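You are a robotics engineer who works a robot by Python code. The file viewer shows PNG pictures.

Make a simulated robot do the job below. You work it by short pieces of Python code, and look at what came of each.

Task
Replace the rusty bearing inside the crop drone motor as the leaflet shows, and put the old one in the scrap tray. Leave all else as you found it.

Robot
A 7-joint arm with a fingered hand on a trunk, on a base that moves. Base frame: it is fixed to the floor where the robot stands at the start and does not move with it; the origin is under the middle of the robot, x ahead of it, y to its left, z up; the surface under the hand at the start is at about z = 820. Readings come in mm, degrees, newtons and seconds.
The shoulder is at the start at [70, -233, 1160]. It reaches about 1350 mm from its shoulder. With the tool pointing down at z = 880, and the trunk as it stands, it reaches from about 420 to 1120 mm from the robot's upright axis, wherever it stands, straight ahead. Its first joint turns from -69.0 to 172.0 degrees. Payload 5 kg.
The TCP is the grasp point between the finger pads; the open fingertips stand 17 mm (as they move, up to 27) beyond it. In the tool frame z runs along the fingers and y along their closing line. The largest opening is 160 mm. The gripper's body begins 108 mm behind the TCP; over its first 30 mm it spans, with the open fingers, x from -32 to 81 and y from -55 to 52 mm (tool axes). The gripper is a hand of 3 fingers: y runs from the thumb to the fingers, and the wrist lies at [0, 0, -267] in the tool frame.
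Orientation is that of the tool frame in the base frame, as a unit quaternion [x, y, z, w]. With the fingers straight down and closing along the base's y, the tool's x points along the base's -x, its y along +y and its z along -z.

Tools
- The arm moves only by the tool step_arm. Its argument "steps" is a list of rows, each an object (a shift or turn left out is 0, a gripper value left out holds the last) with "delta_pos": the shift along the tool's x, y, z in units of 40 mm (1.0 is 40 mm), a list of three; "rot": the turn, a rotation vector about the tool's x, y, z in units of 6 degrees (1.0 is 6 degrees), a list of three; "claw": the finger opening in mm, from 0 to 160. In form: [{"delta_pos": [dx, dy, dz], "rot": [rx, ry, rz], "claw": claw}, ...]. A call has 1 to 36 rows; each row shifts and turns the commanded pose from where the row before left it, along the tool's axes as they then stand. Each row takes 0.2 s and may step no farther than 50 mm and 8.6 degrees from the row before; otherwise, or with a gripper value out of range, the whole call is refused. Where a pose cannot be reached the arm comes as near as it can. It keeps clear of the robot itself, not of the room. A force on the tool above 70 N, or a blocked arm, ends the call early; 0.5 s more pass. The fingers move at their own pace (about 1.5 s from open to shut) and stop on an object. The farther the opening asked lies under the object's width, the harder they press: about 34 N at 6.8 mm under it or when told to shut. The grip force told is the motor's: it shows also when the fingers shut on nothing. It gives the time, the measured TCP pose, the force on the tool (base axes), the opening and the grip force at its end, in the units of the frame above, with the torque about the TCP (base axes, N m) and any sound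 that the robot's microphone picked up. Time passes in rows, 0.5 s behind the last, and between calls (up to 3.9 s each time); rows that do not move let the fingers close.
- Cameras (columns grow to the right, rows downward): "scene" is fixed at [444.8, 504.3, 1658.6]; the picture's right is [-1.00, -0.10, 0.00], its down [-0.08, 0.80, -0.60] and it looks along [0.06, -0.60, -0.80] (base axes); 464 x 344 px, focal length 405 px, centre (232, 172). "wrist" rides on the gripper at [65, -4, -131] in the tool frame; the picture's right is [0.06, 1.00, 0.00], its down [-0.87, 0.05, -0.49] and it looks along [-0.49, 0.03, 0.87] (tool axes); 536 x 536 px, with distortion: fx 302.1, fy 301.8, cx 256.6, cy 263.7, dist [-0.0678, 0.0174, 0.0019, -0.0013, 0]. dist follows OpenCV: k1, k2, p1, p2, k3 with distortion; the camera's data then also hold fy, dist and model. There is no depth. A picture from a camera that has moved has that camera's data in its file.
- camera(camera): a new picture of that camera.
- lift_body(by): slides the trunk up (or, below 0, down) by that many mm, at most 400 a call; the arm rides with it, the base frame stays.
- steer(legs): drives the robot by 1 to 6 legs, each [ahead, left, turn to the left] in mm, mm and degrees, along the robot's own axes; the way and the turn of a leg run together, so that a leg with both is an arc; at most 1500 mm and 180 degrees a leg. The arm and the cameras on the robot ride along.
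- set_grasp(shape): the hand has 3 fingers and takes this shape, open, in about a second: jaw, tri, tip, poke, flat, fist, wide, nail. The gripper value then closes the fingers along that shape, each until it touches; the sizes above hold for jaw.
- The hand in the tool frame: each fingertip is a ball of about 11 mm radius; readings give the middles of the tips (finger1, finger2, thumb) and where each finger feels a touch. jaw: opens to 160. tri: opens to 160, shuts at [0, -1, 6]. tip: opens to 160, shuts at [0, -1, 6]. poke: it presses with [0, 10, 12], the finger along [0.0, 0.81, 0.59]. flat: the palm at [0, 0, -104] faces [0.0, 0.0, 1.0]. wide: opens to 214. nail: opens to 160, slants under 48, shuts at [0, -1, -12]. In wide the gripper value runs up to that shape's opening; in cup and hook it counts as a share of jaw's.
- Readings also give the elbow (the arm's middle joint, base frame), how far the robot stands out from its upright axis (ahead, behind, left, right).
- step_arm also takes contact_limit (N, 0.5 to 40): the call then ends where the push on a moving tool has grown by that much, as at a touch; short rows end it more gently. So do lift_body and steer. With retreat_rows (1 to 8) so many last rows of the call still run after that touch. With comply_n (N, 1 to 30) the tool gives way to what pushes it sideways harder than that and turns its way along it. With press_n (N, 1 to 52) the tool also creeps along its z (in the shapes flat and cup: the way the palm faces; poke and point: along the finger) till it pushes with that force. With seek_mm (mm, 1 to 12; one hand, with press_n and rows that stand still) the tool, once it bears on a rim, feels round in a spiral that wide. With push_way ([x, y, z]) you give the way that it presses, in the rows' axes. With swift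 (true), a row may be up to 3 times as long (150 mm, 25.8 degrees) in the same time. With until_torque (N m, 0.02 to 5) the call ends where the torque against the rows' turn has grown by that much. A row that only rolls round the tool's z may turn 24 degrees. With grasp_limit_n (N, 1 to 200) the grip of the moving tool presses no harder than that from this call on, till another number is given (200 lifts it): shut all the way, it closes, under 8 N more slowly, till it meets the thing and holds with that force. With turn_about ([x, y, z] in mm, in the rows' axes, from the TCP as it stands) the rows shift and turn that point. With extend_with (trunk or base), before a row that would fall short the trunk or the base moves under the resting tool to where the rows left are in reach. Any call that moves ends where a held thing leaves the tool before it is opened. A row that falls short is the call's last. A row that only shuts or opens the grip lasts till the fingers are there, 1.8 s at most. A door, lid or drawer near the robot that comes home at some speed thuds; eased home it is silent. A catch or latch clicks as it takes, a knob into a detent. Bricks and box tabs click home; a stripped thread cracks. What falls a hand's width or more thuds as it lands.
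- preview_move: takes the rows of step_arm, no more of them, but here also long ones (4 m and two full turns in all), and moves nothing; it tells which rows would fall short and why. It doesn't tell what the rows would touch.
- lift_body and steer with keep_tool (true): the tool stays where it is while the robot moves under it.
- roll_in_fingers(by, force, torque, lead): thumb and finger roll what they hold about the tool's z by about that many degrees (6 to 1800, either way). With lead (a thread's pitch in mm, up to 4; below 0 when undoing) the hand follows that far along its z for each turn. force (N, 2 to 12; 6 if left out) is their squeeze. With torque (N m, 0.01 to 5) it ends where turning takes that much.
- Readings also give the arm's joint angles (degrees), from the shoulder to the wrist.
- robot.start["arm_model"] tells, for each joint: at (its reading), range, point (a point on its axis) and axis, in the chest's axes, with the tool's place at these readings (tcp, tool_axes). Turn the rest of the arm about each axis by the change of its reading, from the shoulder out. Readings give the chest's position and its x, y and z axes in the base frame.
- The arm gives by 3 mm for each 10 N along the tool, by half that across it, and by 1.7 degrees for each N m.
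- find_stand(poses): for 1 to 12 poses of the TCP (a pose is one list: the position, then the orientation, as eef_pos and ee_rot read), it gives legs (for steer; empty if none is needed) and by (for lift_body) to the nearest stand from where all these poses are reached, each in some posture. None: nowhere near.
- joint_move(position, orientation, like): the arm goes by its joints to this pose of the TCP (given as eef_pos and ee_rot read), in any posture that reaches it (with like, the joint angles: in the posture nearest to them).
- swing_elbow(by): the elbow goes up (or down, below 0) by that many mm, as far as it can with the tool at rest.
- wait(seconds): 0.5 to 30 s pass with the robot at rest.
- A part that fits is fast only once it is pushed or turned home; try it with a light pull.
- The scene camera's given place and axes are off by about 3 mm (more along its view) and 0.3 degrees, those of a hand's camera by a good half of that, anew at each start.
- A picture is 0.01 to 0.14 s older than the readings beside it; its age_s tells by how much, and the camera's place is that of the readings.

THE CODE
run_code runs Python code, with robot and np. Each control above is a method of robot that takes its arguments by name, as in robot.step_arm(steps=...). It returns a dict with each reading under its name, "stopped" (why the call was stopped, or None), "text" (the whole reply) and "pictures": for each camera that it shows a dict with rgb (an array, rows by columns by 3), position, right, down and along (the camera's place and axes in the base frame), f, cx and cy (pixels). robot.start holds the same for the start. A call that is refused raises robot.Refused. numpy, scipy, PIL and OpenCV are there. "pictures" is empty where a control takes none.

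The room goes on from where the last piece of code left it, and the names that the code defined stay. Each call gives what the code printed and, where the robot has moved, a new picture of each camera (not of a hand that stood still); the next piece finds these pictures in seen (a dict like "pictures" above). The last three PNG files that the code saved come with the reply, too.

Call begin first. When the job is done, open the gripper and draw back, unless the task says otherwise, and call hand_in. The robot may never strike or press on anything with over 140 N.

Request:
begin()

```text
The code runs in /workdir/runs/start0.
time_s: 0.0
eef_pos: [688.1, -94.5, 1077.6]
ee_rot: [0.0, 1.0, 0.0, 0.0]
contact_force: [-0.3, -0.5, 1.3]
wrist_torque: [-0.03, -0.01, 0.03]
opening: 160.0
finger_force: 0.1
shape: jaw
fingertips: [[15.5, 89.5, 6.8], [-15.3, 90.3, 7.6], [-0.6, -92.1, 5.3]]
joint angles: [126.1, 29.4, -104.8, 108.8, -83.7, 30.4, 76.9]
elbow: [484.6, -476.5, 1450.2]
trunk travel left (down, up): [-550.0, 390.0]
robot x, y, heading: [-1.6, -1.0, 0.3]
stands out: [747.0, 280.0, 280.0, 568.0]
chest position: [4.2, -4.1, 1159.5]
chest axes: [[1.0, 0.0, -0.0043], [0.0, 1.0, 0.0032], [0.0043, -0.0032, 1.0]]
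at 0 s; pictures: scene, wrist
```

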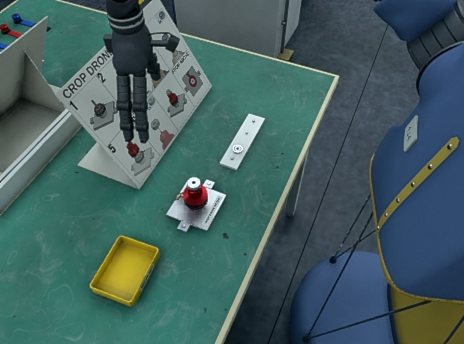

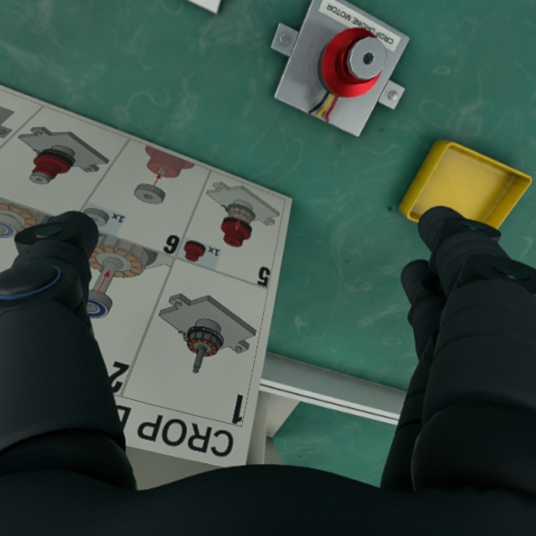

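```python
import numpy as np, cv2
from PIL import Image
from scipy.spatial.transform import Rotation as R
s=robot.start
for k,v in s.items():
    if k!='pictures': print(k, v)
for c,p in s['pictures'].items():
    print(c,{k:v for k,v in p.items() if k!='rgb'})
def save(img,name,scale=2,crop=None):
    if crop is not None:
        x0,y0,x1,y1=crop; img=img[y0:y1,x0:x1]
    img=cv2.resize(img,None,fx=scale,fy=scale,interpolation=cv2.INTER_CUBIC)
    Image.fromarray(img).save(name)
save(s['pictures']['scene']['rgb'],'scene.png',3)
save(s['pictures']['wrist']['rgb'][::-1,::-1].copy(),'wrist.png',2)
```

```text
stopped None
text time_s: 0.0
eef_pos: [688.1, -94.5, 1077.6]
ee_rot: [0.0, 1.0, 0.0, 0.0]
contact_force: [-0.3, -0.5, 1.3]
wrist_torque: [-0.03, -0.01, 0.03]
opening: 160.0
finger_force: 0.1
shape: jaw
fingertips: [[15.5, 89.5, 6.8], [-15.3, 90.3, 7.6], [-0.6, -92.1, 5.3]]
joint angles: [126.1, 29.4, -104.8, 108.8, -83.7, 30.4, 76.9]
elbow: [484.6, -476.5, 1450.2]
trunk travel left (down, up): [-550.0, 390.0]
robot x, y, heading: [-1.6, -1.0, 0.3]
stands out: [747.0, 280.0, 280.0, 568.0]
chest position: [4.2, -4.1, 1159.5]
chest axes: [[1.0, 0.0, -0.0043], [0.0, 1.0, 0.0032], [0.0043, -0.0032, 1.0]]
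time_s 0.0
eef_pos [688.1, -94.5, 1077.6]
ee_rot [0.0, 1.0, 0.0, 0.0]
contact_force [-0.3, -0.5, 1.3]
wrist_torque [-0.03, -0.01, 0.03]
opening 160.0
finger_force 0.1
shape jaw
fingertips [[15.5, 89.5, 6.8], [-15.3, 90.3, 7.6], [-0.6, -92.1, 5.3]]
joint angles [126.1, 29.4, -104.8, 108.8, -83.7, 30.4, 76.9]
elbow [484.6, -476.5, 1450.2]
trunk travel left (down, up) [-550.0, 390.0]
robot x, y, heading [-1.6, -1.0, 0.3]
stands out [747.0, 280.0, 280.0, 568.0]
chest position [4.2, -4.1, 1159.5]
chest axes [[1.0, 0.0, -0.0043], [0.0, 1.0, 0.0032], [0.0043, -0.0032, 1.0]]
arm_model {'at': [126.08, 29.43, -104.79, 108.78, -83.72, 30.39, 76.94], 'range': [[-66.0, 170.0], [-23.0, 147.0], [-147.0, 147.0], [2.0, 144.0], [-84.0, 84.0], [-115.0, 115.0], [-172.0, 172.0]], 'point': [[65.0, -141.6, 1.3], [65.0, -229.5, 1.6], [183.2, -312.1, 88.7], [479.2, -472.8, 294.9], [629.3, -74.9, 273.0], [676.4, -86.1, 192.1], [676.8, -86.4, 137.1]], 'axis': [[0.0, -1.0, 0.0032], [0.5924, -0.0025, -0.8057], [0.7017, -0.4897, 0.5175], [-0.4717, 0.225, 0.8526], [0.8362, -0.1925, 0.5135], [0.2263, 0.974, -0.0035], [0.0078, -0.0055, -1.0]], 'slides': [False, False, False, False, False, False, False], 'tcp': [678.5, -87.6, -74.6], 'tool_axes': [[-1.0, 0.0003, -0.0078], [0.0003, 1.0, -0.0055], [0.0078, -0.0055, -1.0]]}
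scene {'position': array([ 444.8,  504.3, 1658.6]), 'right': array([-0.9954, -0.0956,  0.    ]), 'down': array([-0.0764,  0.7956, -0.601 ]), 'along': array([ 0.0575, -0.5983, -0.7992]), 'f': 404.8, 'cx': 232.0, 'cy': 172.0, 'age_s': 0.027}
wrist {'position': array([ 623.4,  -97.1, 1208.9]), 'right': array([-0.0624,  0.9981,  0.002 ]), 'down': array([0.8698, 0.0534, 0.4906]), 'along': array([ 0.4895,  0.0323, -0.8714]), 'f': 302.1, 'cx': 256.6, 'cy': 263.7, 'fy': 301.8, 'dist': array([-0.0678,  0.0174,  0.0019, -0.0013,  0.    ]), 'model': 'radial', 'age_s': 0.025}
at 0 s; pictures: scene.png, wrist.png
```

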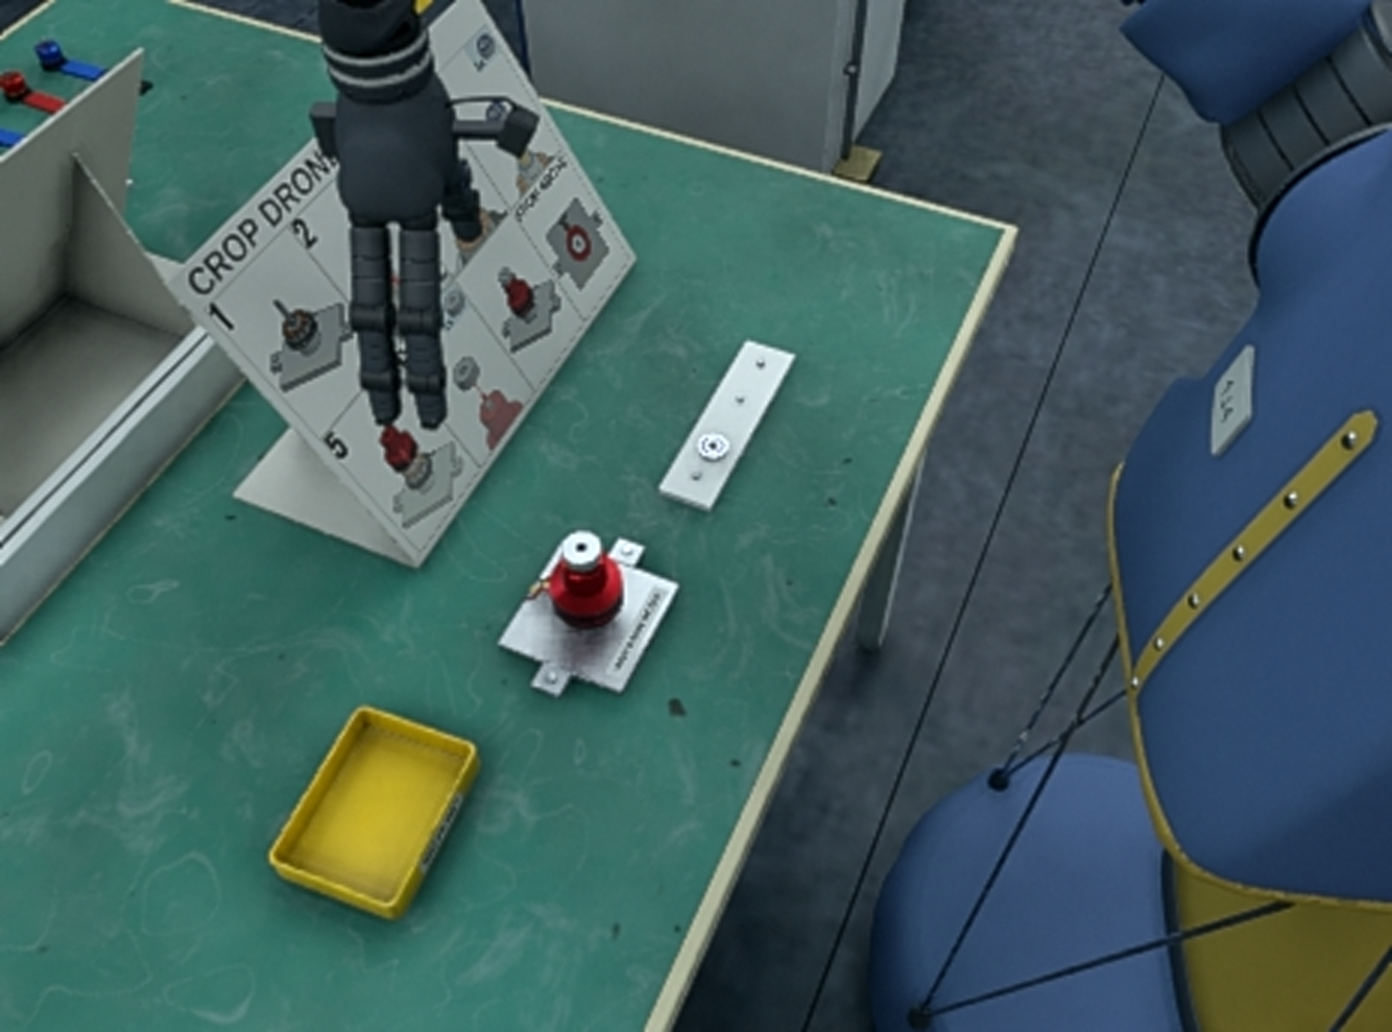

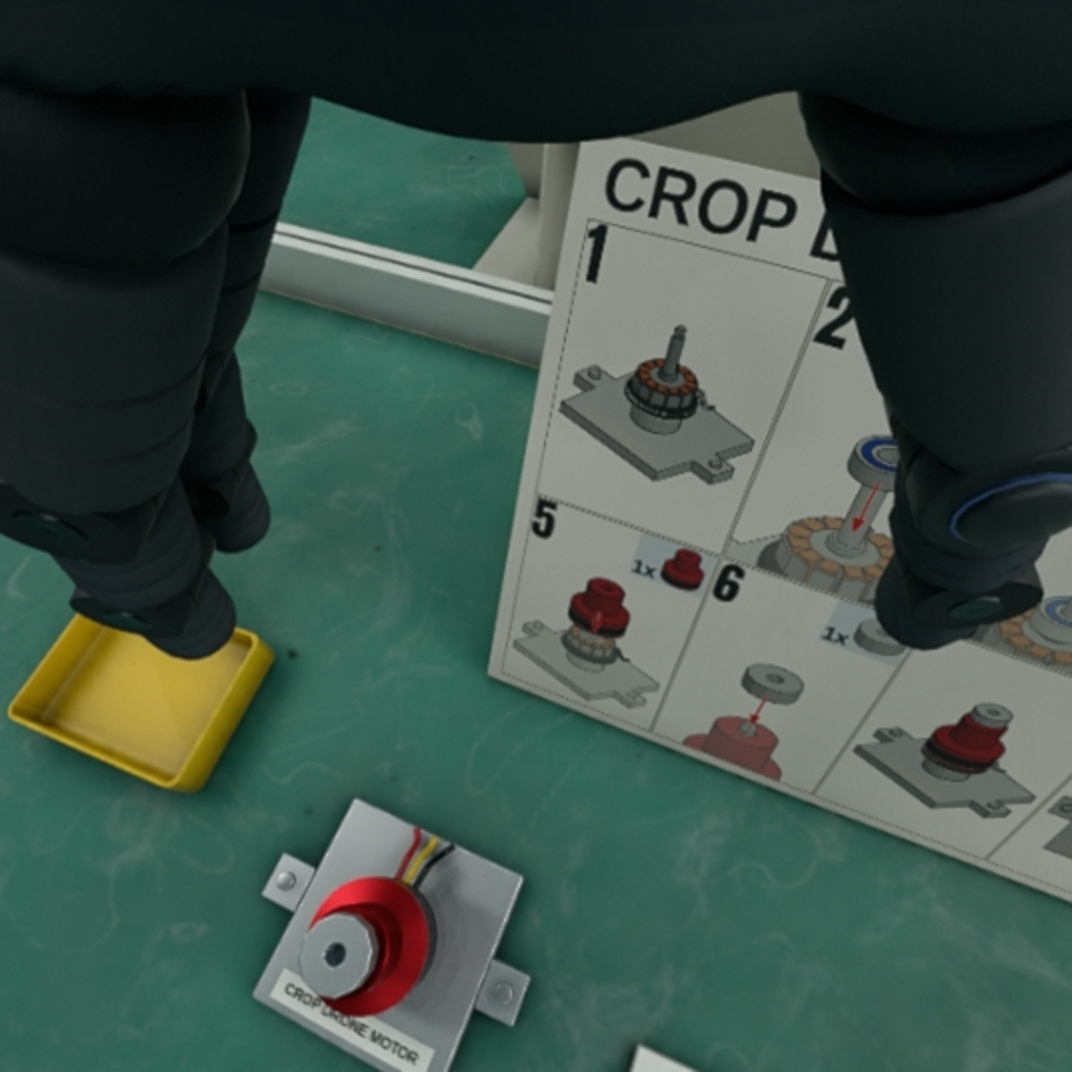

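```python
def ray(p,u,v):
    if 'dist' in p:
        K=np.array([[p['f'],0,p['cx']],[0,p['fy'],p['cy']],[0,0,1.]])
        xy=cv2.undistortPoints(np.array([[[u,v]]],float),K,np.array(p['dist'],float)).ravel()
    else:
        xy=np.array([(u-p['cx'])/p['f'],(v-p['cy'])/p['f']])
    d=xy[0]*np.array(p['right'])+xy[1]*np.array(p['down'])+np.array(p['along'])
    return np.array(p['position'],float),d/np.linalg.norm(d)
def onz(p,u,v,z):
    o,d=ray(p,u,v); return o+d*(z-o[2])/d[2]
def proj(p,X):
    X=np.atleast_2d(np.array(X,float))-np.array(p['position'])
    c=np.stack([X@np.array(p['right']),X@np.array(p['down']),X@np.array(p['along'])],1)
    K=np.array([[p['f'],0,p['cx']],[0,p.get('fy',p['f']),p['cy']],[0,0,1.]])
    uv,_=cv2.projectPoints(c,np.zeros(3),np.zeros(3),K,np.array(p.get('dist',np.zeros(5)),float))
    return uv.reshape(-1,2)
def tri(rays):
    A=np.zeros((3,3));b=np.zeros(3)
    for o,d in rays:
        M=np.eye(3)-np.outer(d,d);A+=M;b+=M@o
    X=np.linalg.solve(A,b)
    return X,[np.linalg.norm(np.cross(X-o,d)) for o,d in rays]
sc=s['pictures']['scene']; wr=s['pictures']['wrist']
for n,(u,v) in dict(board_bl=(418,565),board_br=(635,260),tray1=(365,712),tray2=(478,748),tray3=(395,915),tray4=(272,860),plate1=(499,643),plate2=(622,692),plate3=(678,585),strip1=(659,490),strip2=(709,510),strip3=(795,355),strip4=(748,342),bearing=(712,446),tablecorner=(1016,230),tableedge=(660,1030)).items():
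    print(n,onz(sc,u/3,v/3,820).round())
print('nut',tri([ray(sc,581/3,547/3),ray(wr,536-336/2,536-955/2)]))
print('board_bl',tri([ray(sc,418/3,565/3),ray(wr,536-489/2,536-675/2)]))
print('board_tl',tri([ray(sc,165/3,285/3),ray(wr,536-581/2,536-140/2)]))
print('plate1',tri([ray(sc,499/3,643/3),ray(wr,536-355/2,536-800/2)]))
print('plate2',tri([ray(sc,622/3,690/3),ray(wr,536-254/2,536-995/2)]))
```

```text
board_bl [732. -50. 820.]
board_br [ 599. -445.  820.]
tray1 [741.  89. 820.]
tray2 [648. 111. 820.]
tray3 [680. 241. 820.]
tray4 [776. 211. 820.]
plate1 [650.  18. 820.]
plate2 [546.  53. 820.]
plate3 [513. -51. 820.]
strip1 [ 540. -149.  820.]
strip2 [ 495. -131.  820.]
strip3 [ 429. -325.  820.]
strip4 [ 475. -338.  820.]
bearing [ 498. -204.  820.]
tablecorner [ 207. -530.  820.]
tableedge [488. 298. 820.]
nut (array([583.92928254,  -9.00893833, 921.98531917]), [np.float64(3.8399599374081475), np.float64(3.8399599374079694)])
board_bl (array([733.1787648 , -44.40161099, 829.35308515]), [np.float64(3.8926713331773914), np.float64(3.8926713331775313)])
board_tl (array([ 870.1654007 ,  -89.11536595, 1086.32606052]), [np.float64(1.5249279493065337), np.float64(1.5249279493065064)])
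plate1 (array([651.26551312,  25.29346263, 831.42888757]), [np.float64(3.9821996938798705), np.float64(3.9821996938796382)])
plate2 (array([549.65701324,  58.55989115, 830.89503516]), [np.float64(4.888004545913017), np.float64(4.888004545913302)])
at 0 s; pictures: none, as the robot has not moved
```

```python
ST=dict(r=robot.start)
def upd(r):
    if 'eef_pos' in r: ST['r']=r
    return r
def pose():
    r=ST['r']; return np.array(r['eef_pos'],float),R.from_quat(r['ee_rot'])
def brief(r=None):
    r=r or ST['r']
    Rm=R.from_quat(r['ee_rot']).as_matrix()
    print('t',r['time_s'],'pos',r['eef_pos'],'yaw %.1f'%np.degrees(np.arctan2(-Rm[1,0],-Rm[0,0])),'z',Rm[:,2].round(3),'F',r['contact_force'],'T',r['wrist_torque'],'open',r['opening'],'gf',r['finger_force'],'stop',r['stopped'])
    for k in r:
        if k not in ('time_s','eef_pos','ee_rot','contact_force','wrist_torque','opening','finger_force','stopped','text','pictures','shape','fingertips','joint angles','elbow','trunk travel left (down, up)','robot x, y, heading','stands out','chest position','chest axes','arm_model'):
            print('   ',k,r[k])
R0=R.from_quat([0,1,0,0])
def down(yaw=0,pitch=0,roll=0):
    # yaw about base z; pitch>0 tips fingers forward (away from the camera side)
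    return R.from_euler('z',yaw,degrees=True)*R.from_euler('y',-pitch,degrees=True)*R.from_euler('x',roll,degrees=True)*R0
def rows_to(p1,R1,p0=None,Ra=None,step=30,rstep=6,claw=None):
    if p0 is None: p0,Ra=pose()
    p1=np.array(p1,float)
    rv=(Ra.inv()*R1).as_rotvec()
    n=int(max(1,np.ceil(np.linalg.norm(p1-p0)/step),np.ceil(np.degrees(np.linalg.norm(rv))/rstep)))
    rows=[];Rc=Ra
    for i in range(n):
        d=Rc.inv().apply((p1-p0)/n)
        row=dict(delta_pos=(d/40).tolist(),rot=(np.degrees(rv)/n/6).tolist())
        if claw is not None: row['claw']=float(claw)
        rows.append(row); Rc=Rc*R.from_rotvec(rv/n)
    return rows
def goto(p1,R1=None,step=30,rstep=6,claw=None,show=True,**kw):
    if R1 is None: R1=pose()[1]
    rows=rows_to(p1,R1,step=step,rstep=rstep,claw=claw)
    while rows:
        r=upd(robot.step_arm(steps=rows[:36],**kw)); rows=rows[36:]
        if r['stopped']: break
    if show: brief(r)
    return r
def cam(c='wrist'):
    return robot.camera(camera=c)['pictures'][c]
R1=down(-18.6,15)
print(robot.preview_move(steps=rows_to([570,-130,1070],R1))['text'])
r=goto([570,-130,1070],R1)
print(r['text'])
p=cam(); save(p['rgb'][::-1,::-1].copy(),'w.png',2)
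```

```text
every row is in reach
fingertips at the last pose, as now bent (base frame): [[585.0, -39.0, 1061.0], [613.0, -49.0, 1069.0], [540.0, -216.0, 1067.0]]
t 2.2 pos [567.0, -127.8, 1072.3] yaw -18.3 z [ 0.244 -0.082 -0.966] F [0.4, 0.0, 0.2] T [0.02, 0.04, -0.05] open 160.1 gf 0.1 stop None
    joints allow a turn about the tool's z of [50.0, -290.0]
time_s: 2.2
eef_pos: [567.0, -127.8, 1072.3]
ee_rot: [0.158, 0.979, -0.021, 0.128]
contact_force: [0.4, 0.0, 0.2]
wrist_torque: [0.02, 0.04, -0.05]
opening: 160.1
finger_force: 0.1
shape: jaw
fingertips: [[15.3, 90.5, 5.8], [-15.0, 90.4, 6.2], [-0.6, -92.1, 5.3]]
joint angles: [142.6, 31.8, -113.4, 134.6, -71.1, 22.3, 116.6]
elbow: [383.4, -496.9, 1545.0]
joints allow a turn about the tool's z of: [50.0, -290.0]
trunk travel left (down, up): [-550.0, 390.0]
robot x, y, heading: [-1.6, -1.0, 0.3]
stands out: [628.0, 280.0, 280.0, 596.0]
chest position: [2.9, -3.2, 1159.2]
chest axes: [[1.0, 0.0, -0.0033], [0.0, 1.0, 0.0032], [0.0033, -0.0032, 1.0]]
at 2 s; pictures: scene, wrist, w.png
```

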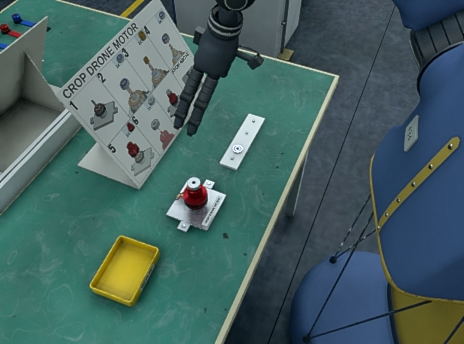

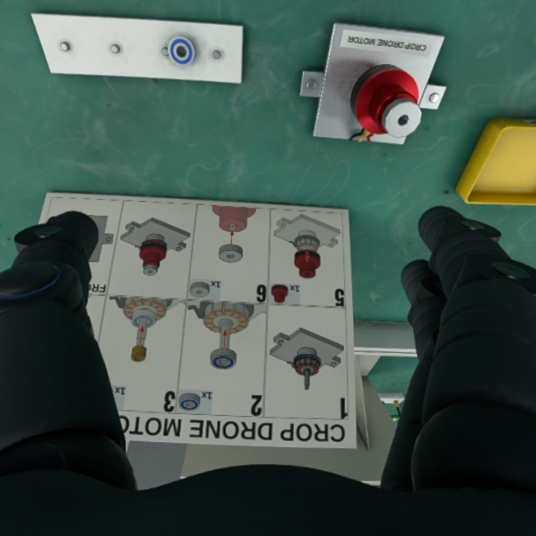

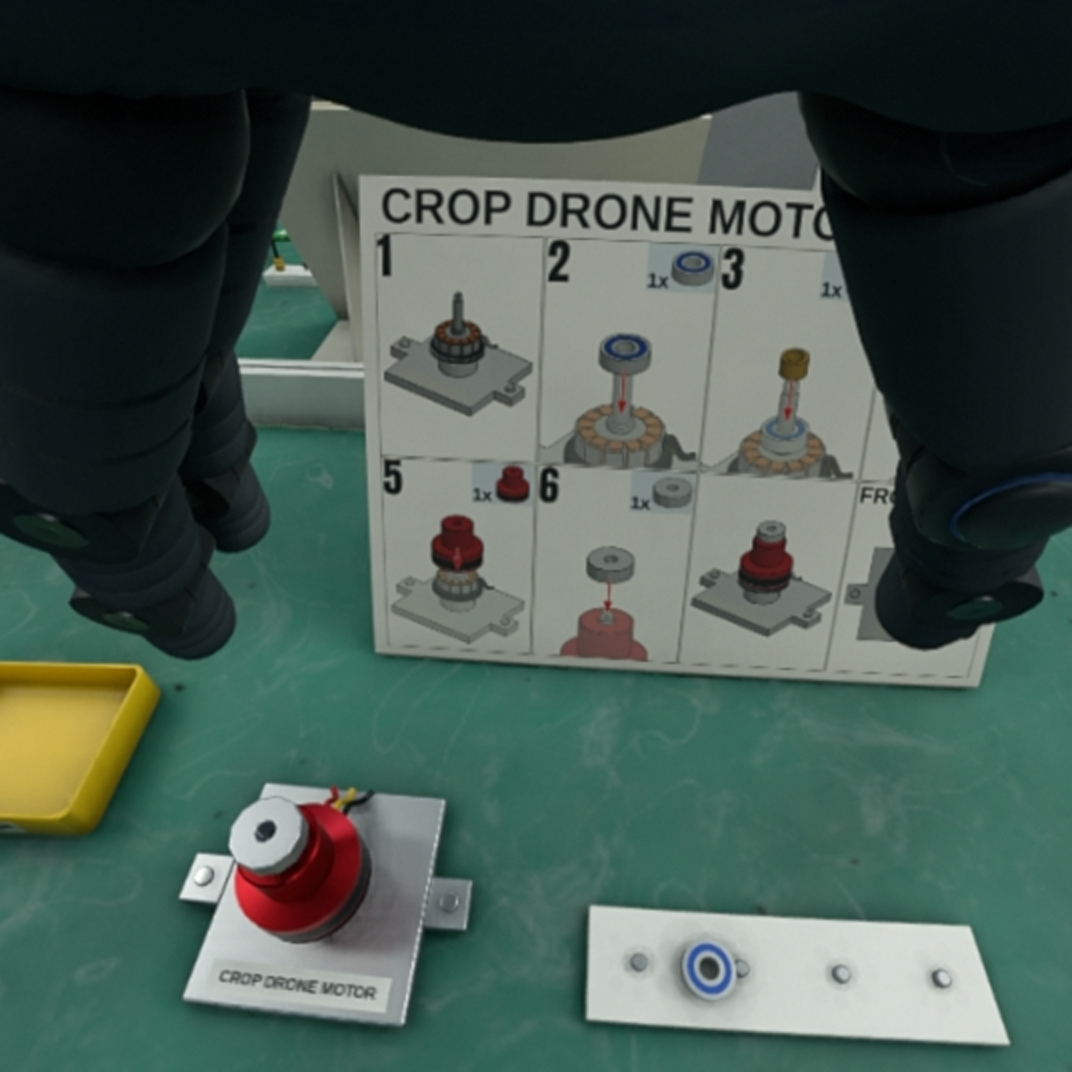

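```python
PICS={}
PICS['a']=p
brief(upd(robot.wait(seconds=0.5)))
r=goto([600,-330,1000],down(-18.6,25))
p=cam(); PICS['b']=p; save(p['rgb'][::-1,::-1].copy(),'w.png',3,(60,40,476,440))
```

```text
t 2.8 pos [567.1, -128.0, 1072.3] yaw -18.3 z [ 0.242 -0.079 -0.967] F [0.1, -1.2, -0.3] T [-0.04, -0.01, 0.0] open 160.1 gf 0.0 stop None
    mean force [0.38, -0.05, 0.17]
t 4.8 pos [600.1, -331.6, 997.0] yaw -18.6 z [ 0.4   -0.133 -0.907] F [0.8, -0.5, 0.9] T [-0.01, -0.01, 0.01] open 160.1 gf 0.0 stop None
    joints allow a turn about the tool's z of [70.0, -270.0]
at 5 s; pictures: scene, wrist, w.png
```

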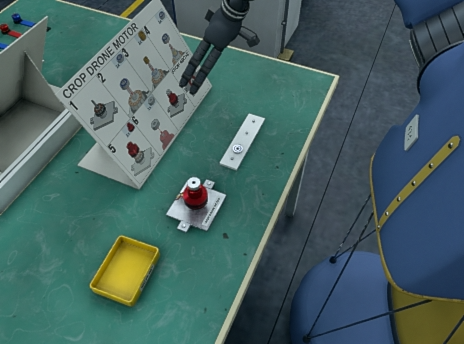

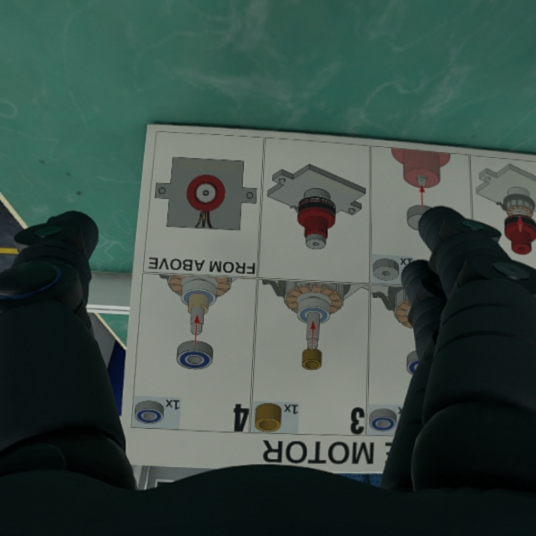

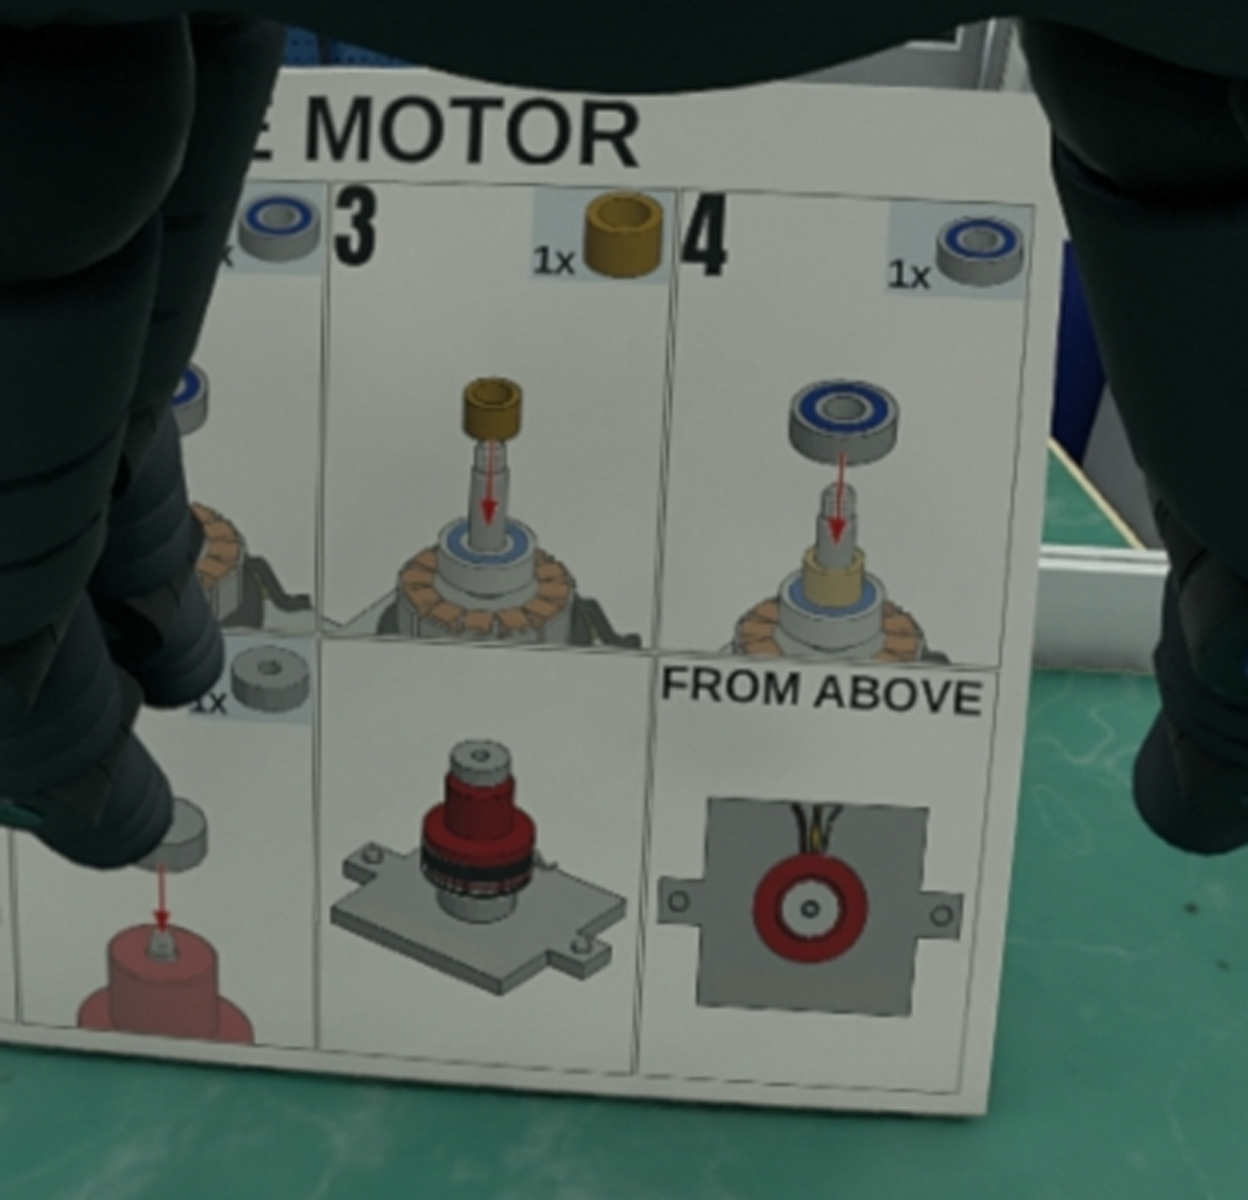

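```python
r=goto([520,-240,1000],down(-18.6,5))
r=goto([490,-215,900],down(-18.6,0))
p=cam(); PICS['c']=p; save(p['rgb'][::-1,::-1].copy(),'w.png',3,(60,140,476,500))
print(r['text'])
```

```text
t 6.3 pos [519.7, -239.3, 1004.1] yaw -18.9 z [ 0.085 -0.036 -0.996] F [-0.5, -0.5, 0.3] T [0.02, 0.01, 0.01] open 160.1 gf 0.2 stop None
    joints allow a turn about the tool's z of [60.0, -270.0]
t 7.6 pos [491.2, -213.6, 897.4] yaw -18.8 z [ 0.002  0.002 -1.   ] F [0.3, 0.1, 0.3] T [-0.03, 0.02, 0.02] open 160.1 gf 0.0 stop None
    joints allow a turn about the tool's z of [60.0, -280.0]
time_s: 7.6
eef_pos: [491.2, -213.6, 897.4]
ee_rot: [0.163, 0.987, 0.001, 0.001]
contact_force: [0.3, 0.1, 0.3]
wrist_torque: [-0.03, 0.02, 0.02]
opening: 160.1
finger_force: 0.0
shape: jaw
fingertips: [[15.3, 90.5, 5.8], [-15.0, 90.4, 6.2], [-0.6, -92.1, 5.3]]
joint angles: [130.0, 44.2, -123.3, 142.9, -66.0, 13.6, 112.1]
elbow: [408.5, -600.0, 1416.3]
joints allow a turn about the tool's z of: [60.0, -280.0]
trunk travel left (down, up): [-550.0, 390.0]
robot x, y, heading: [-1.6, -1.0, 0.3]
stands out: [549.0, 280.0, 280.0, 703.0]
chest position: [5.5, -3.8, 1160.2]
chest axes: [[1.0, -0.0003, -0.0038], [0.0003, 1.0, 0.0039], [0.0038, -0.0039, 1.0]]
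at 8 s; pictures: scene, wrist, w.png
```

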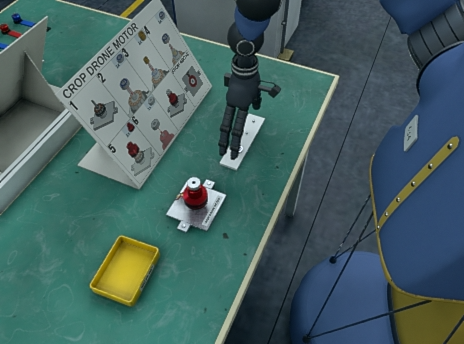

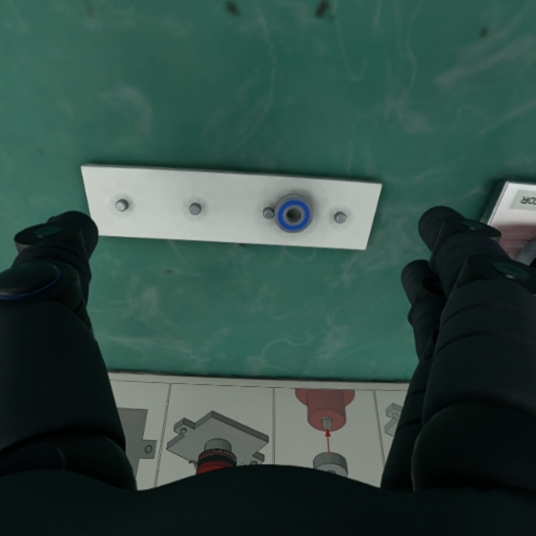

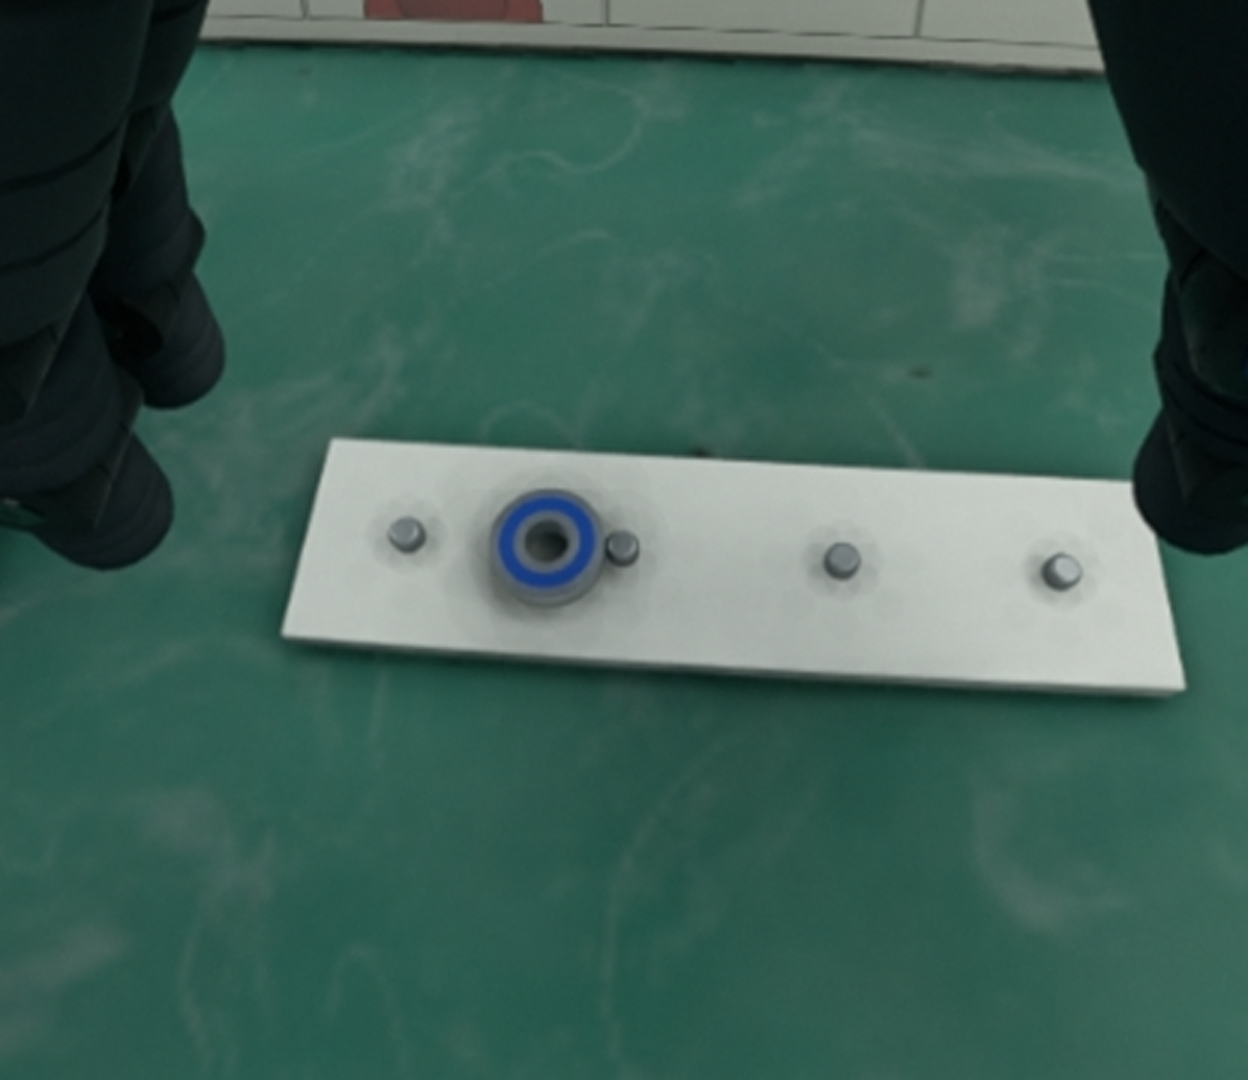

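```python
r=goto([520,-213,1000],down(-18.6,0))
r=upd(robot.steer(legs=[[-130,0,0]],keep_tool=True)); print(r['text'])
for sh in ['tri','tip','nail']:
    r=upd(robot.set_grasp(shape=sh)); print(sh,r['opening'],r['fingertips'])
    ims=[]
    for c in [60,40,25,10]:
        r=upd(robot.step_arm(steps=[dict(claw=c)])); print('  ',c,r['opening'],r['fingertips'])
        if c in (40,25): ims.append(cam()['rgb'])
    save(np.hstack(ims),sh+'.png',1)
```

```text
t 8.8 pos [520.5, -213.1, 1000.9] yaw -18.6 z [ 0.003  0.006 -1.   ] F [0.0, -0.7, 0.1] T [-0.01, 0.0, -0.02] open 160.1 gf 0.1 stop None
    joints allow a turn about the tool's z of [60.0, -280.0]
time_s: 12.0
eef_pos: [520.4, -214.1, 999.3]
ee_rot: [0.163, 0.987, 0.002, -0.001]
contact_force: [-0.2, 0.0, 1.0]
wrist_torque: [-0.01, 0.03, 0.0]
opening: 160.1
finger_force: 0.1
shape: jaw
fingertips: [[15.3, 90.5, 5.8], [-15.0, 90.4, 6.2], [-0.6, -92.1, 5.3]]
joint angles: [133.9, 39.2, -123.3, 120.0, -70.6, 26.7, 94.2]
elbow: [282.8, -562.4, 1460.3]
trunk travel left (down, up): [-551.0, 389.0]
robot x, y, heading: [-131.7, -1.5, 0.0]
stands out: [710.0, 280.0, 280.0, 665.0]
chest position: [-126.5, -5.4, 1160.1]
chest axes: [[1.0, -0.002, -0.004], [0.002, 1.0, 0.004], [0.004, -0.004, 1.0]]
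tri 160.1 [[15.3, 90.5, 5.8], [-15.0, 90.4, 6.2], [-0.6, -92.1, 5.3]]
   60 59.3 [[15.0, 39.1, 6.6], [-15.1, 39.5, 5.9], [0.0, -41.8, 4.9]]
   40 39.5 [[14.8, 28.9, 5.7], [-14.8, 28.4, 6.2], [0.3, -31.8, 3.9]]
   25 24.4 [[15.0, 21.8, 5.7], [-15.0, 21.4, 5.5], [-0.1, -23.9, 4.4]]
   10 9.7 [[15.2, 14.3, 5.9], [-15.7, 14.3, 6.7], [1.1, -16.0, 5.6]]
tip 160.1 [[15.2, 89.2, 7.1], [-15.1, 89.1, 6.6], [0.5, -90.5, 5.4]]
   60 58.8 [[14.7, 40.1, 5.7], [-14.9, 40.1, 7.5], [-0.4, -41.9, 5.2]]
   40 40.5 [[14.8, 29.7, 6.0], [-14.8, 29.8, 6.0], [-0.2, -31.3, 3.4]]
   25 23.8 [[14.6, 19.7, 5.6], [-15.0, 19.5, 4.9], [-0.1, -21.0, 3.2]]
   10 11.3 [[14.2, 14.9, 6.0], [-15.4, 14.9, 5.7], [0.5, -17.2, 3.7]]
nail 159.8 [[15.4, 88.1, 7.1], [-14.8, 88.5, 6.9], [-0.1, -89.9, 6.0]]
   60 60.8 [[14.9, 37.8, -2.9], [-15.5, 37.0, -2.4], [0.3, -38.6, -2.1]]
   40 38.4 [[15.3, 27.8, -12.4], [-15.2, 28.4, -11.5], [0.6, -30.5, -13.1]]
   25 23.8 [[15.2, 21.8, -12.5], [-15.0, 21.5, -12.7], [0.4, -24.9, -13.8]]
   10 8.8 [[15.0, 15.1, -11.0], [-14.9, 15.1, -11.7], [0.4, -16.6, -14.0]]
at 33 s; pictures: scene, wrist, tri.png, tip.png, nail.png
```

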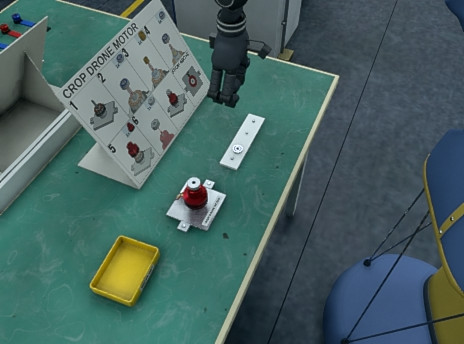

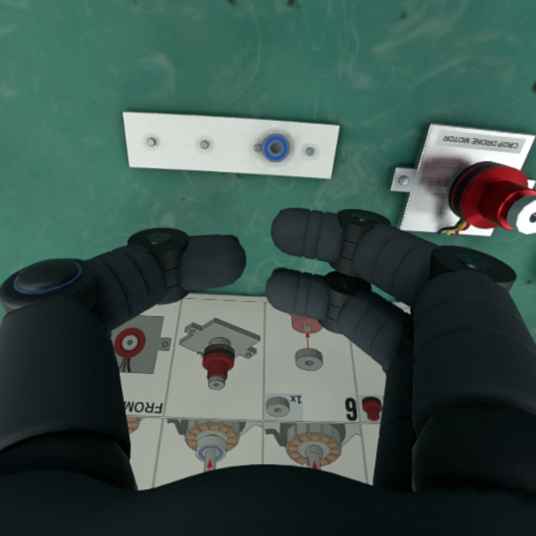

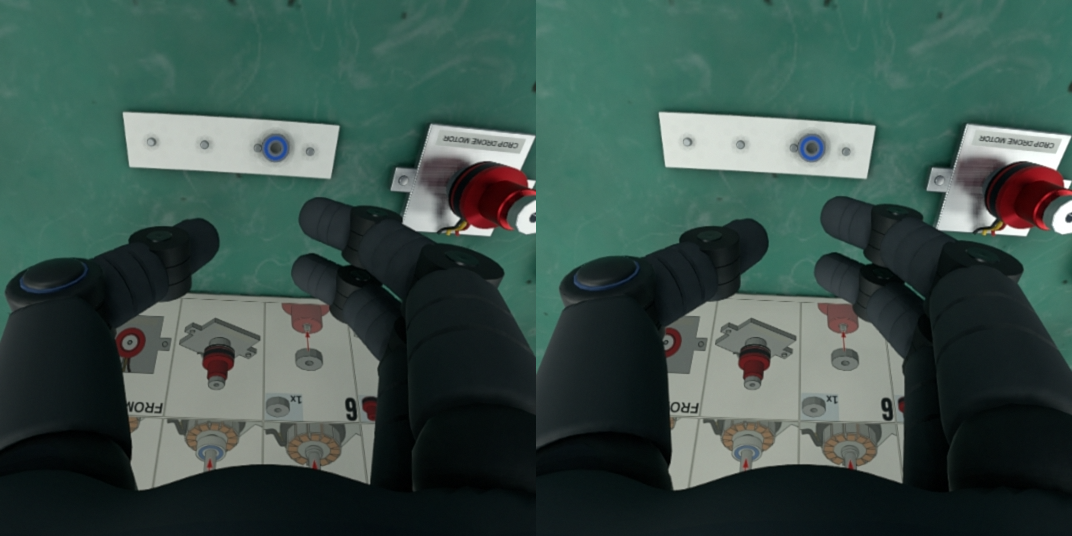

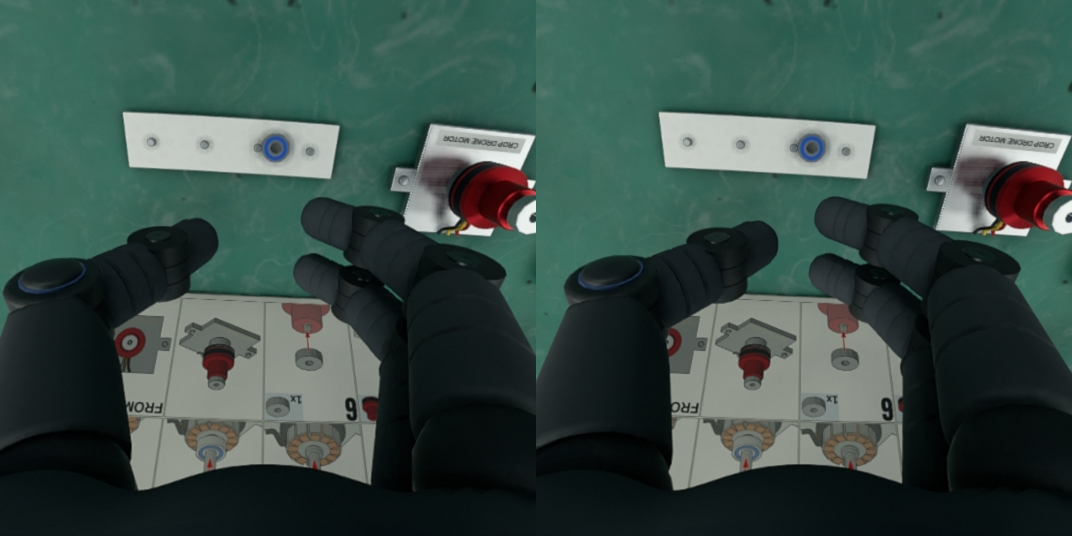

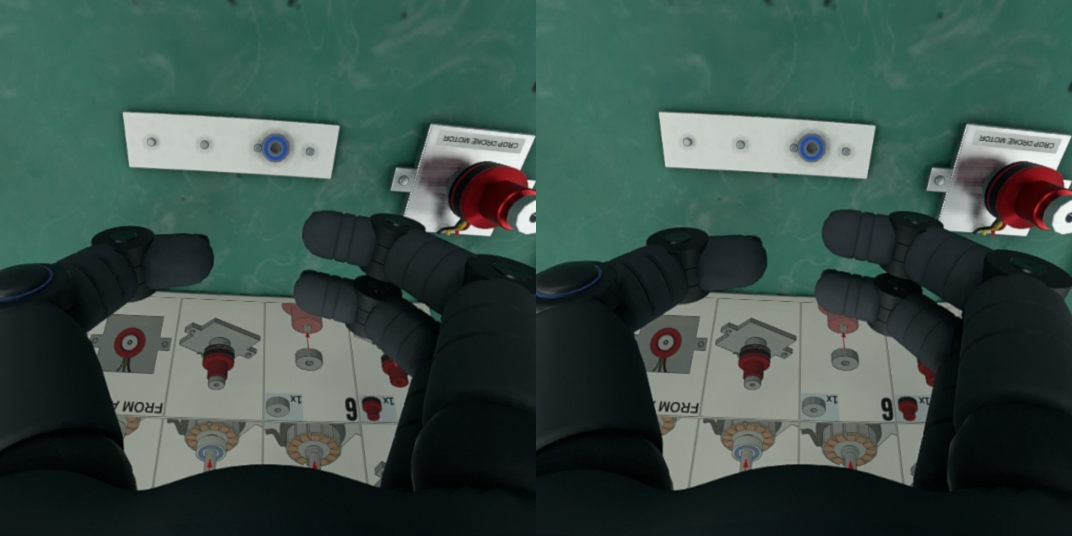

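```python
upd(robot.set_grasp(shape='tip'))
def shot(name,c='wrist'):
    r=robot.camera(camera=c); p=r['pictures'][c]
    p['eef']=np.array(ST['r']['eef_pos']);p['q']=np.array(ST['r']['ee_rot'])
    PICS[name]=p; return p
def fine(p1,R1=None,tol=0.5,n=3,show=True,**kw):
    if R1 is None: R1=pose()[1]
    r=goto(p1,R1,show=False,**kw)
    for i in range(n):
        if r['stopped']: break
        p0,Ra=pose()
        if np.linalg.norm(p0-p1)<tol and np.degrees((Ra.inv()*R1).magnitude())<0.4: break
        r=goto(p1,R1,show=False,**{k:v for k,v in kw.items() if k!='claw'})
    if show: brief(r)
    return r
def crop(p,X,half=70,scale=6,flip=True):
    u,v=proj(p,X)[0]; u=int(round(u));v=int(round(v))
    img=cv2.copyMakeBorder(p['rgb'],200,200,200,200,cv2.BORDER_CONSTANT)
    c=img[v+200-half:v+200+half,u+200-half:u+200+half]
    c=cv2.resize(c,None,fx=scale,fy=scale,interpolation=cv2.INTER_CUBIC)
    return (c[::-1,::-1].copy() if flip else c)
M=np.array([584,-9,900.])
r=fine([584,-9,1000],down(-18.6,0)); shot('m0')
r=fine([584,-9,950],down(-18.6,0)); shot('m1')
r=fine([565,-3,945],down(-18.6,30)); shot('m2')
Image.fromarray(np.hstack([crop(PICS[k],M,100,4) for k in ['m1','m2']])).save('w.png')
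```

```text
t 37.2 pos [584.0, -9.4, 1000.8] yaw -18.8 z [ 0.001 -0.006 -1.   ] F [0.0, 0.5, -0.7] T [-0.01, 0.03, 0.02] open 159.3 gf 0.1 stop None
    joints allow a turn about the tool's z of [70.0, -280.0]
t 39.6 pos [583.8, -9.5, 949.7] yaw -18.6 z [-0.002  0.002 -1.   ] F [0.6, -0.3, -0.8] T [-0.03, 0.01, -0.01] open 159.3 gf 0.0 stop None
    joints allow a turn about the tool's z of [70.0, -280.0]
t 43.0 pos [564.8, -4.1, 943.6] yaw -18.3 z [ 0.476 -0.155 -0.866] F [0.1, 0.1, 0.4] T [-0.01, -0.03, 0.0] open 159.3 gf 0.1 stop None
    joints allow a turn about the tool's z of [40.0, -300.0]
at 43 s; pictures: scene, wrist, w.png
```

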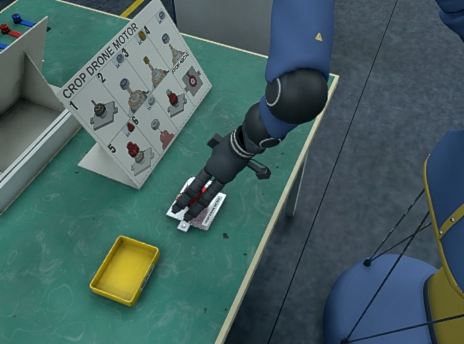

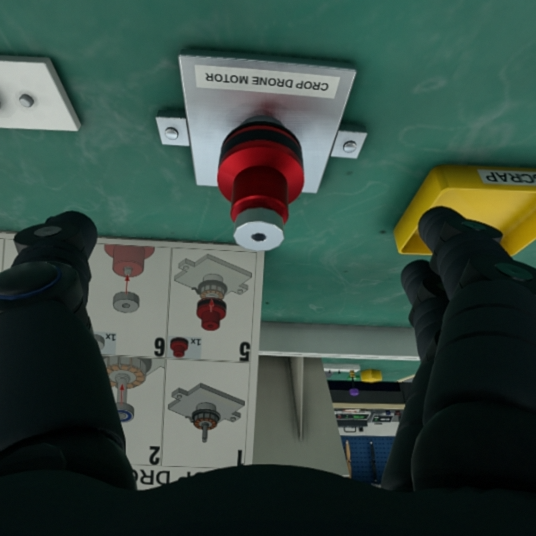

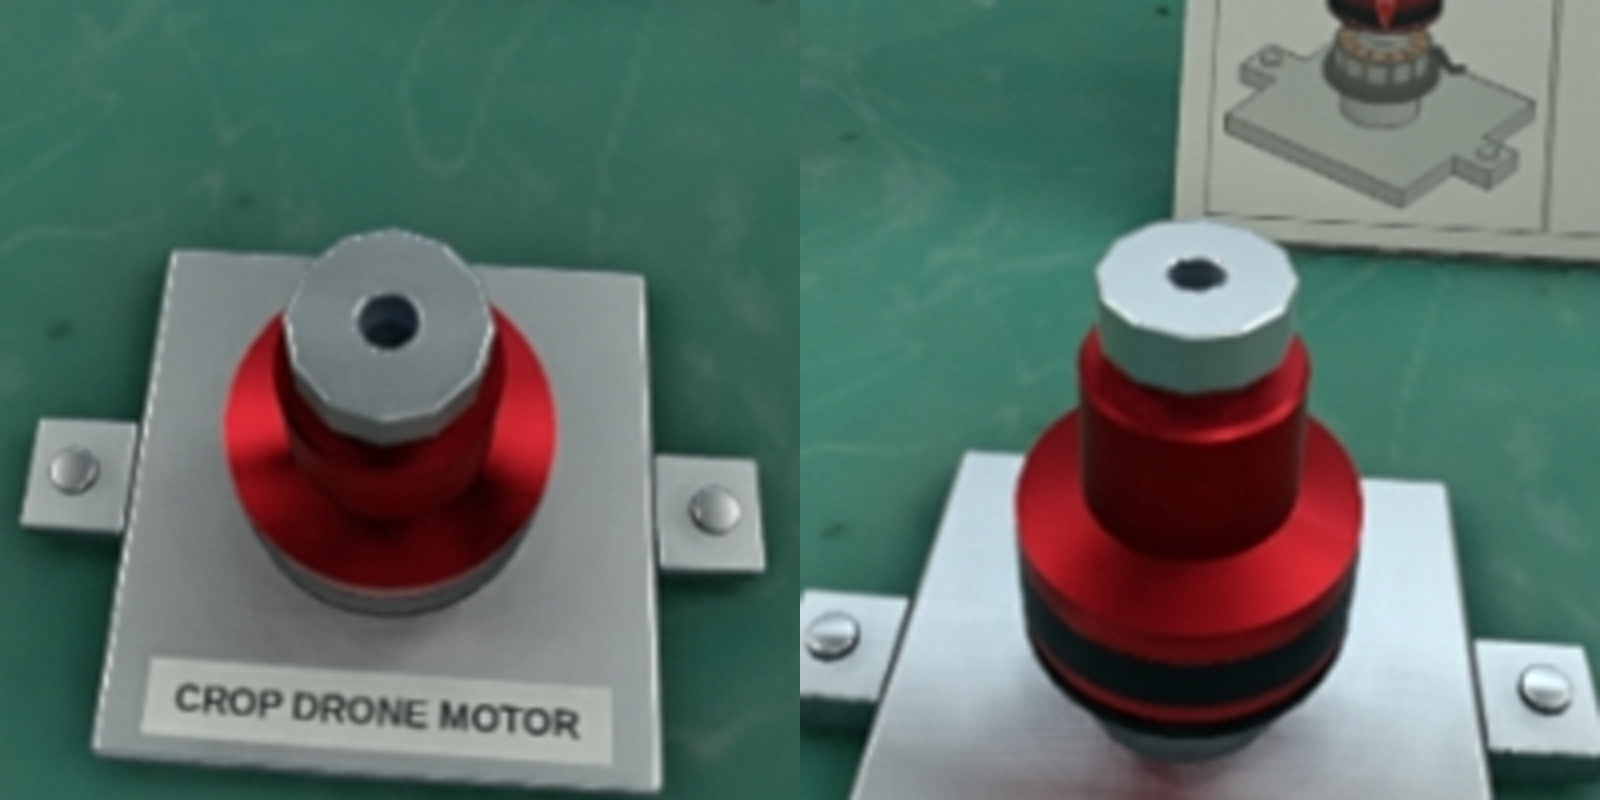

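```python
r=fine([584,-9,960],down(-60,0)); shot('m3')
r=fine([584,-9,960],down(30,0)); shot('m4')
r=fine([584,-9,960],down(71,0)); shot('m5')
r=fine([584,-9,960],down(120,0)); shot('m6')
print(r['text'])
Image.fromarray(np.vstack([np.hstack([crop(PICS[k],M,100,3) for k in kk]) for kk in [['m3','m4'],['m5','m6']]])).save('w.png')
```

```text
t 46.6 pos [584.2, -9.1, 960.2] yaw -60.0 z [-0.001  0.003 -1.   ] F [-0.3, 0.4, 0.5] T [0.0, 0.0, -0.03] open 159.3 gf 0.0 stop None
    joints allow a turn about the tool's z of [30.0, -330.0]
t 51.7 pos [582.0, -10.2, 961.2] yaw 29.9 z [-0.004 -0.001 -1.   ] F [-0.4, -0.7, -0.4] T [0.03, -0.02, 0.0] open 159.3 gf 0.0 stop None
    joints allow a turn about the tool's z of [120.0, -240.0]
t 55.1 pos [582.1, -9.4, 960.6] yaw 71.0 z [ 0.004 -0.002 -1.   ] F [-0.4, 0.9, 0.4] T [0.02, 0.01, 0.01] open 159.3 gf 0.1 stop None
    joints allow a turn about the tool's z of [160.0, -200.0]
t 58.9 pos [583.5, -8.9, 960.9] yaw 119.6 z [ 0.003  0.01  -1.   ] F [-0.3, -0.2, -0.5] T [-0.02, 0.0, 0.0] open 159.3 gf 0.0 stop None
    joints allow a turn about the tool's z of [210.0, -150.0]
time_s: 58.9
eef_pos: [583.5, -8.9, 960.9]
ee_rot: [0.864, -0.503, -0.001, -0.005]
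contact_force: [-0.3, -0.2, -0.5]
wrist_torque: [-0.02, 0.0, 0.0]
opening: 159.3
finger_force: 0.0
shape: tip
fingertips: [[14.7, 89.7, 5.3], [-14.1, 89.9, 5.7], [-0.1, -91.7, 5.2]]
joint angles: [131.4, 15.0, -127.5, 108.1, -53.7, 30.0, -30.0]
elbow: [365.9, -349.5, 1507.2]
joints allow a turn about the tool's z of: [210.0, -150.0]
trunk travel left (down, up): [-551.0, 389.0]
robot x, y, heading: [-131.5, -1.5, 0.0]
stands out: [812.0, 280.0, 280.0, 441.0]
chest position: [-125.5, -2.5, 1160.1]
chest axes: [[1.0, -0.0019, -0.0044], [0.0019, 1.0, 0.0024], [0.0044, -0.0024, 1.0]]
at 59 s; pictures: scene, wrist, w.png
```

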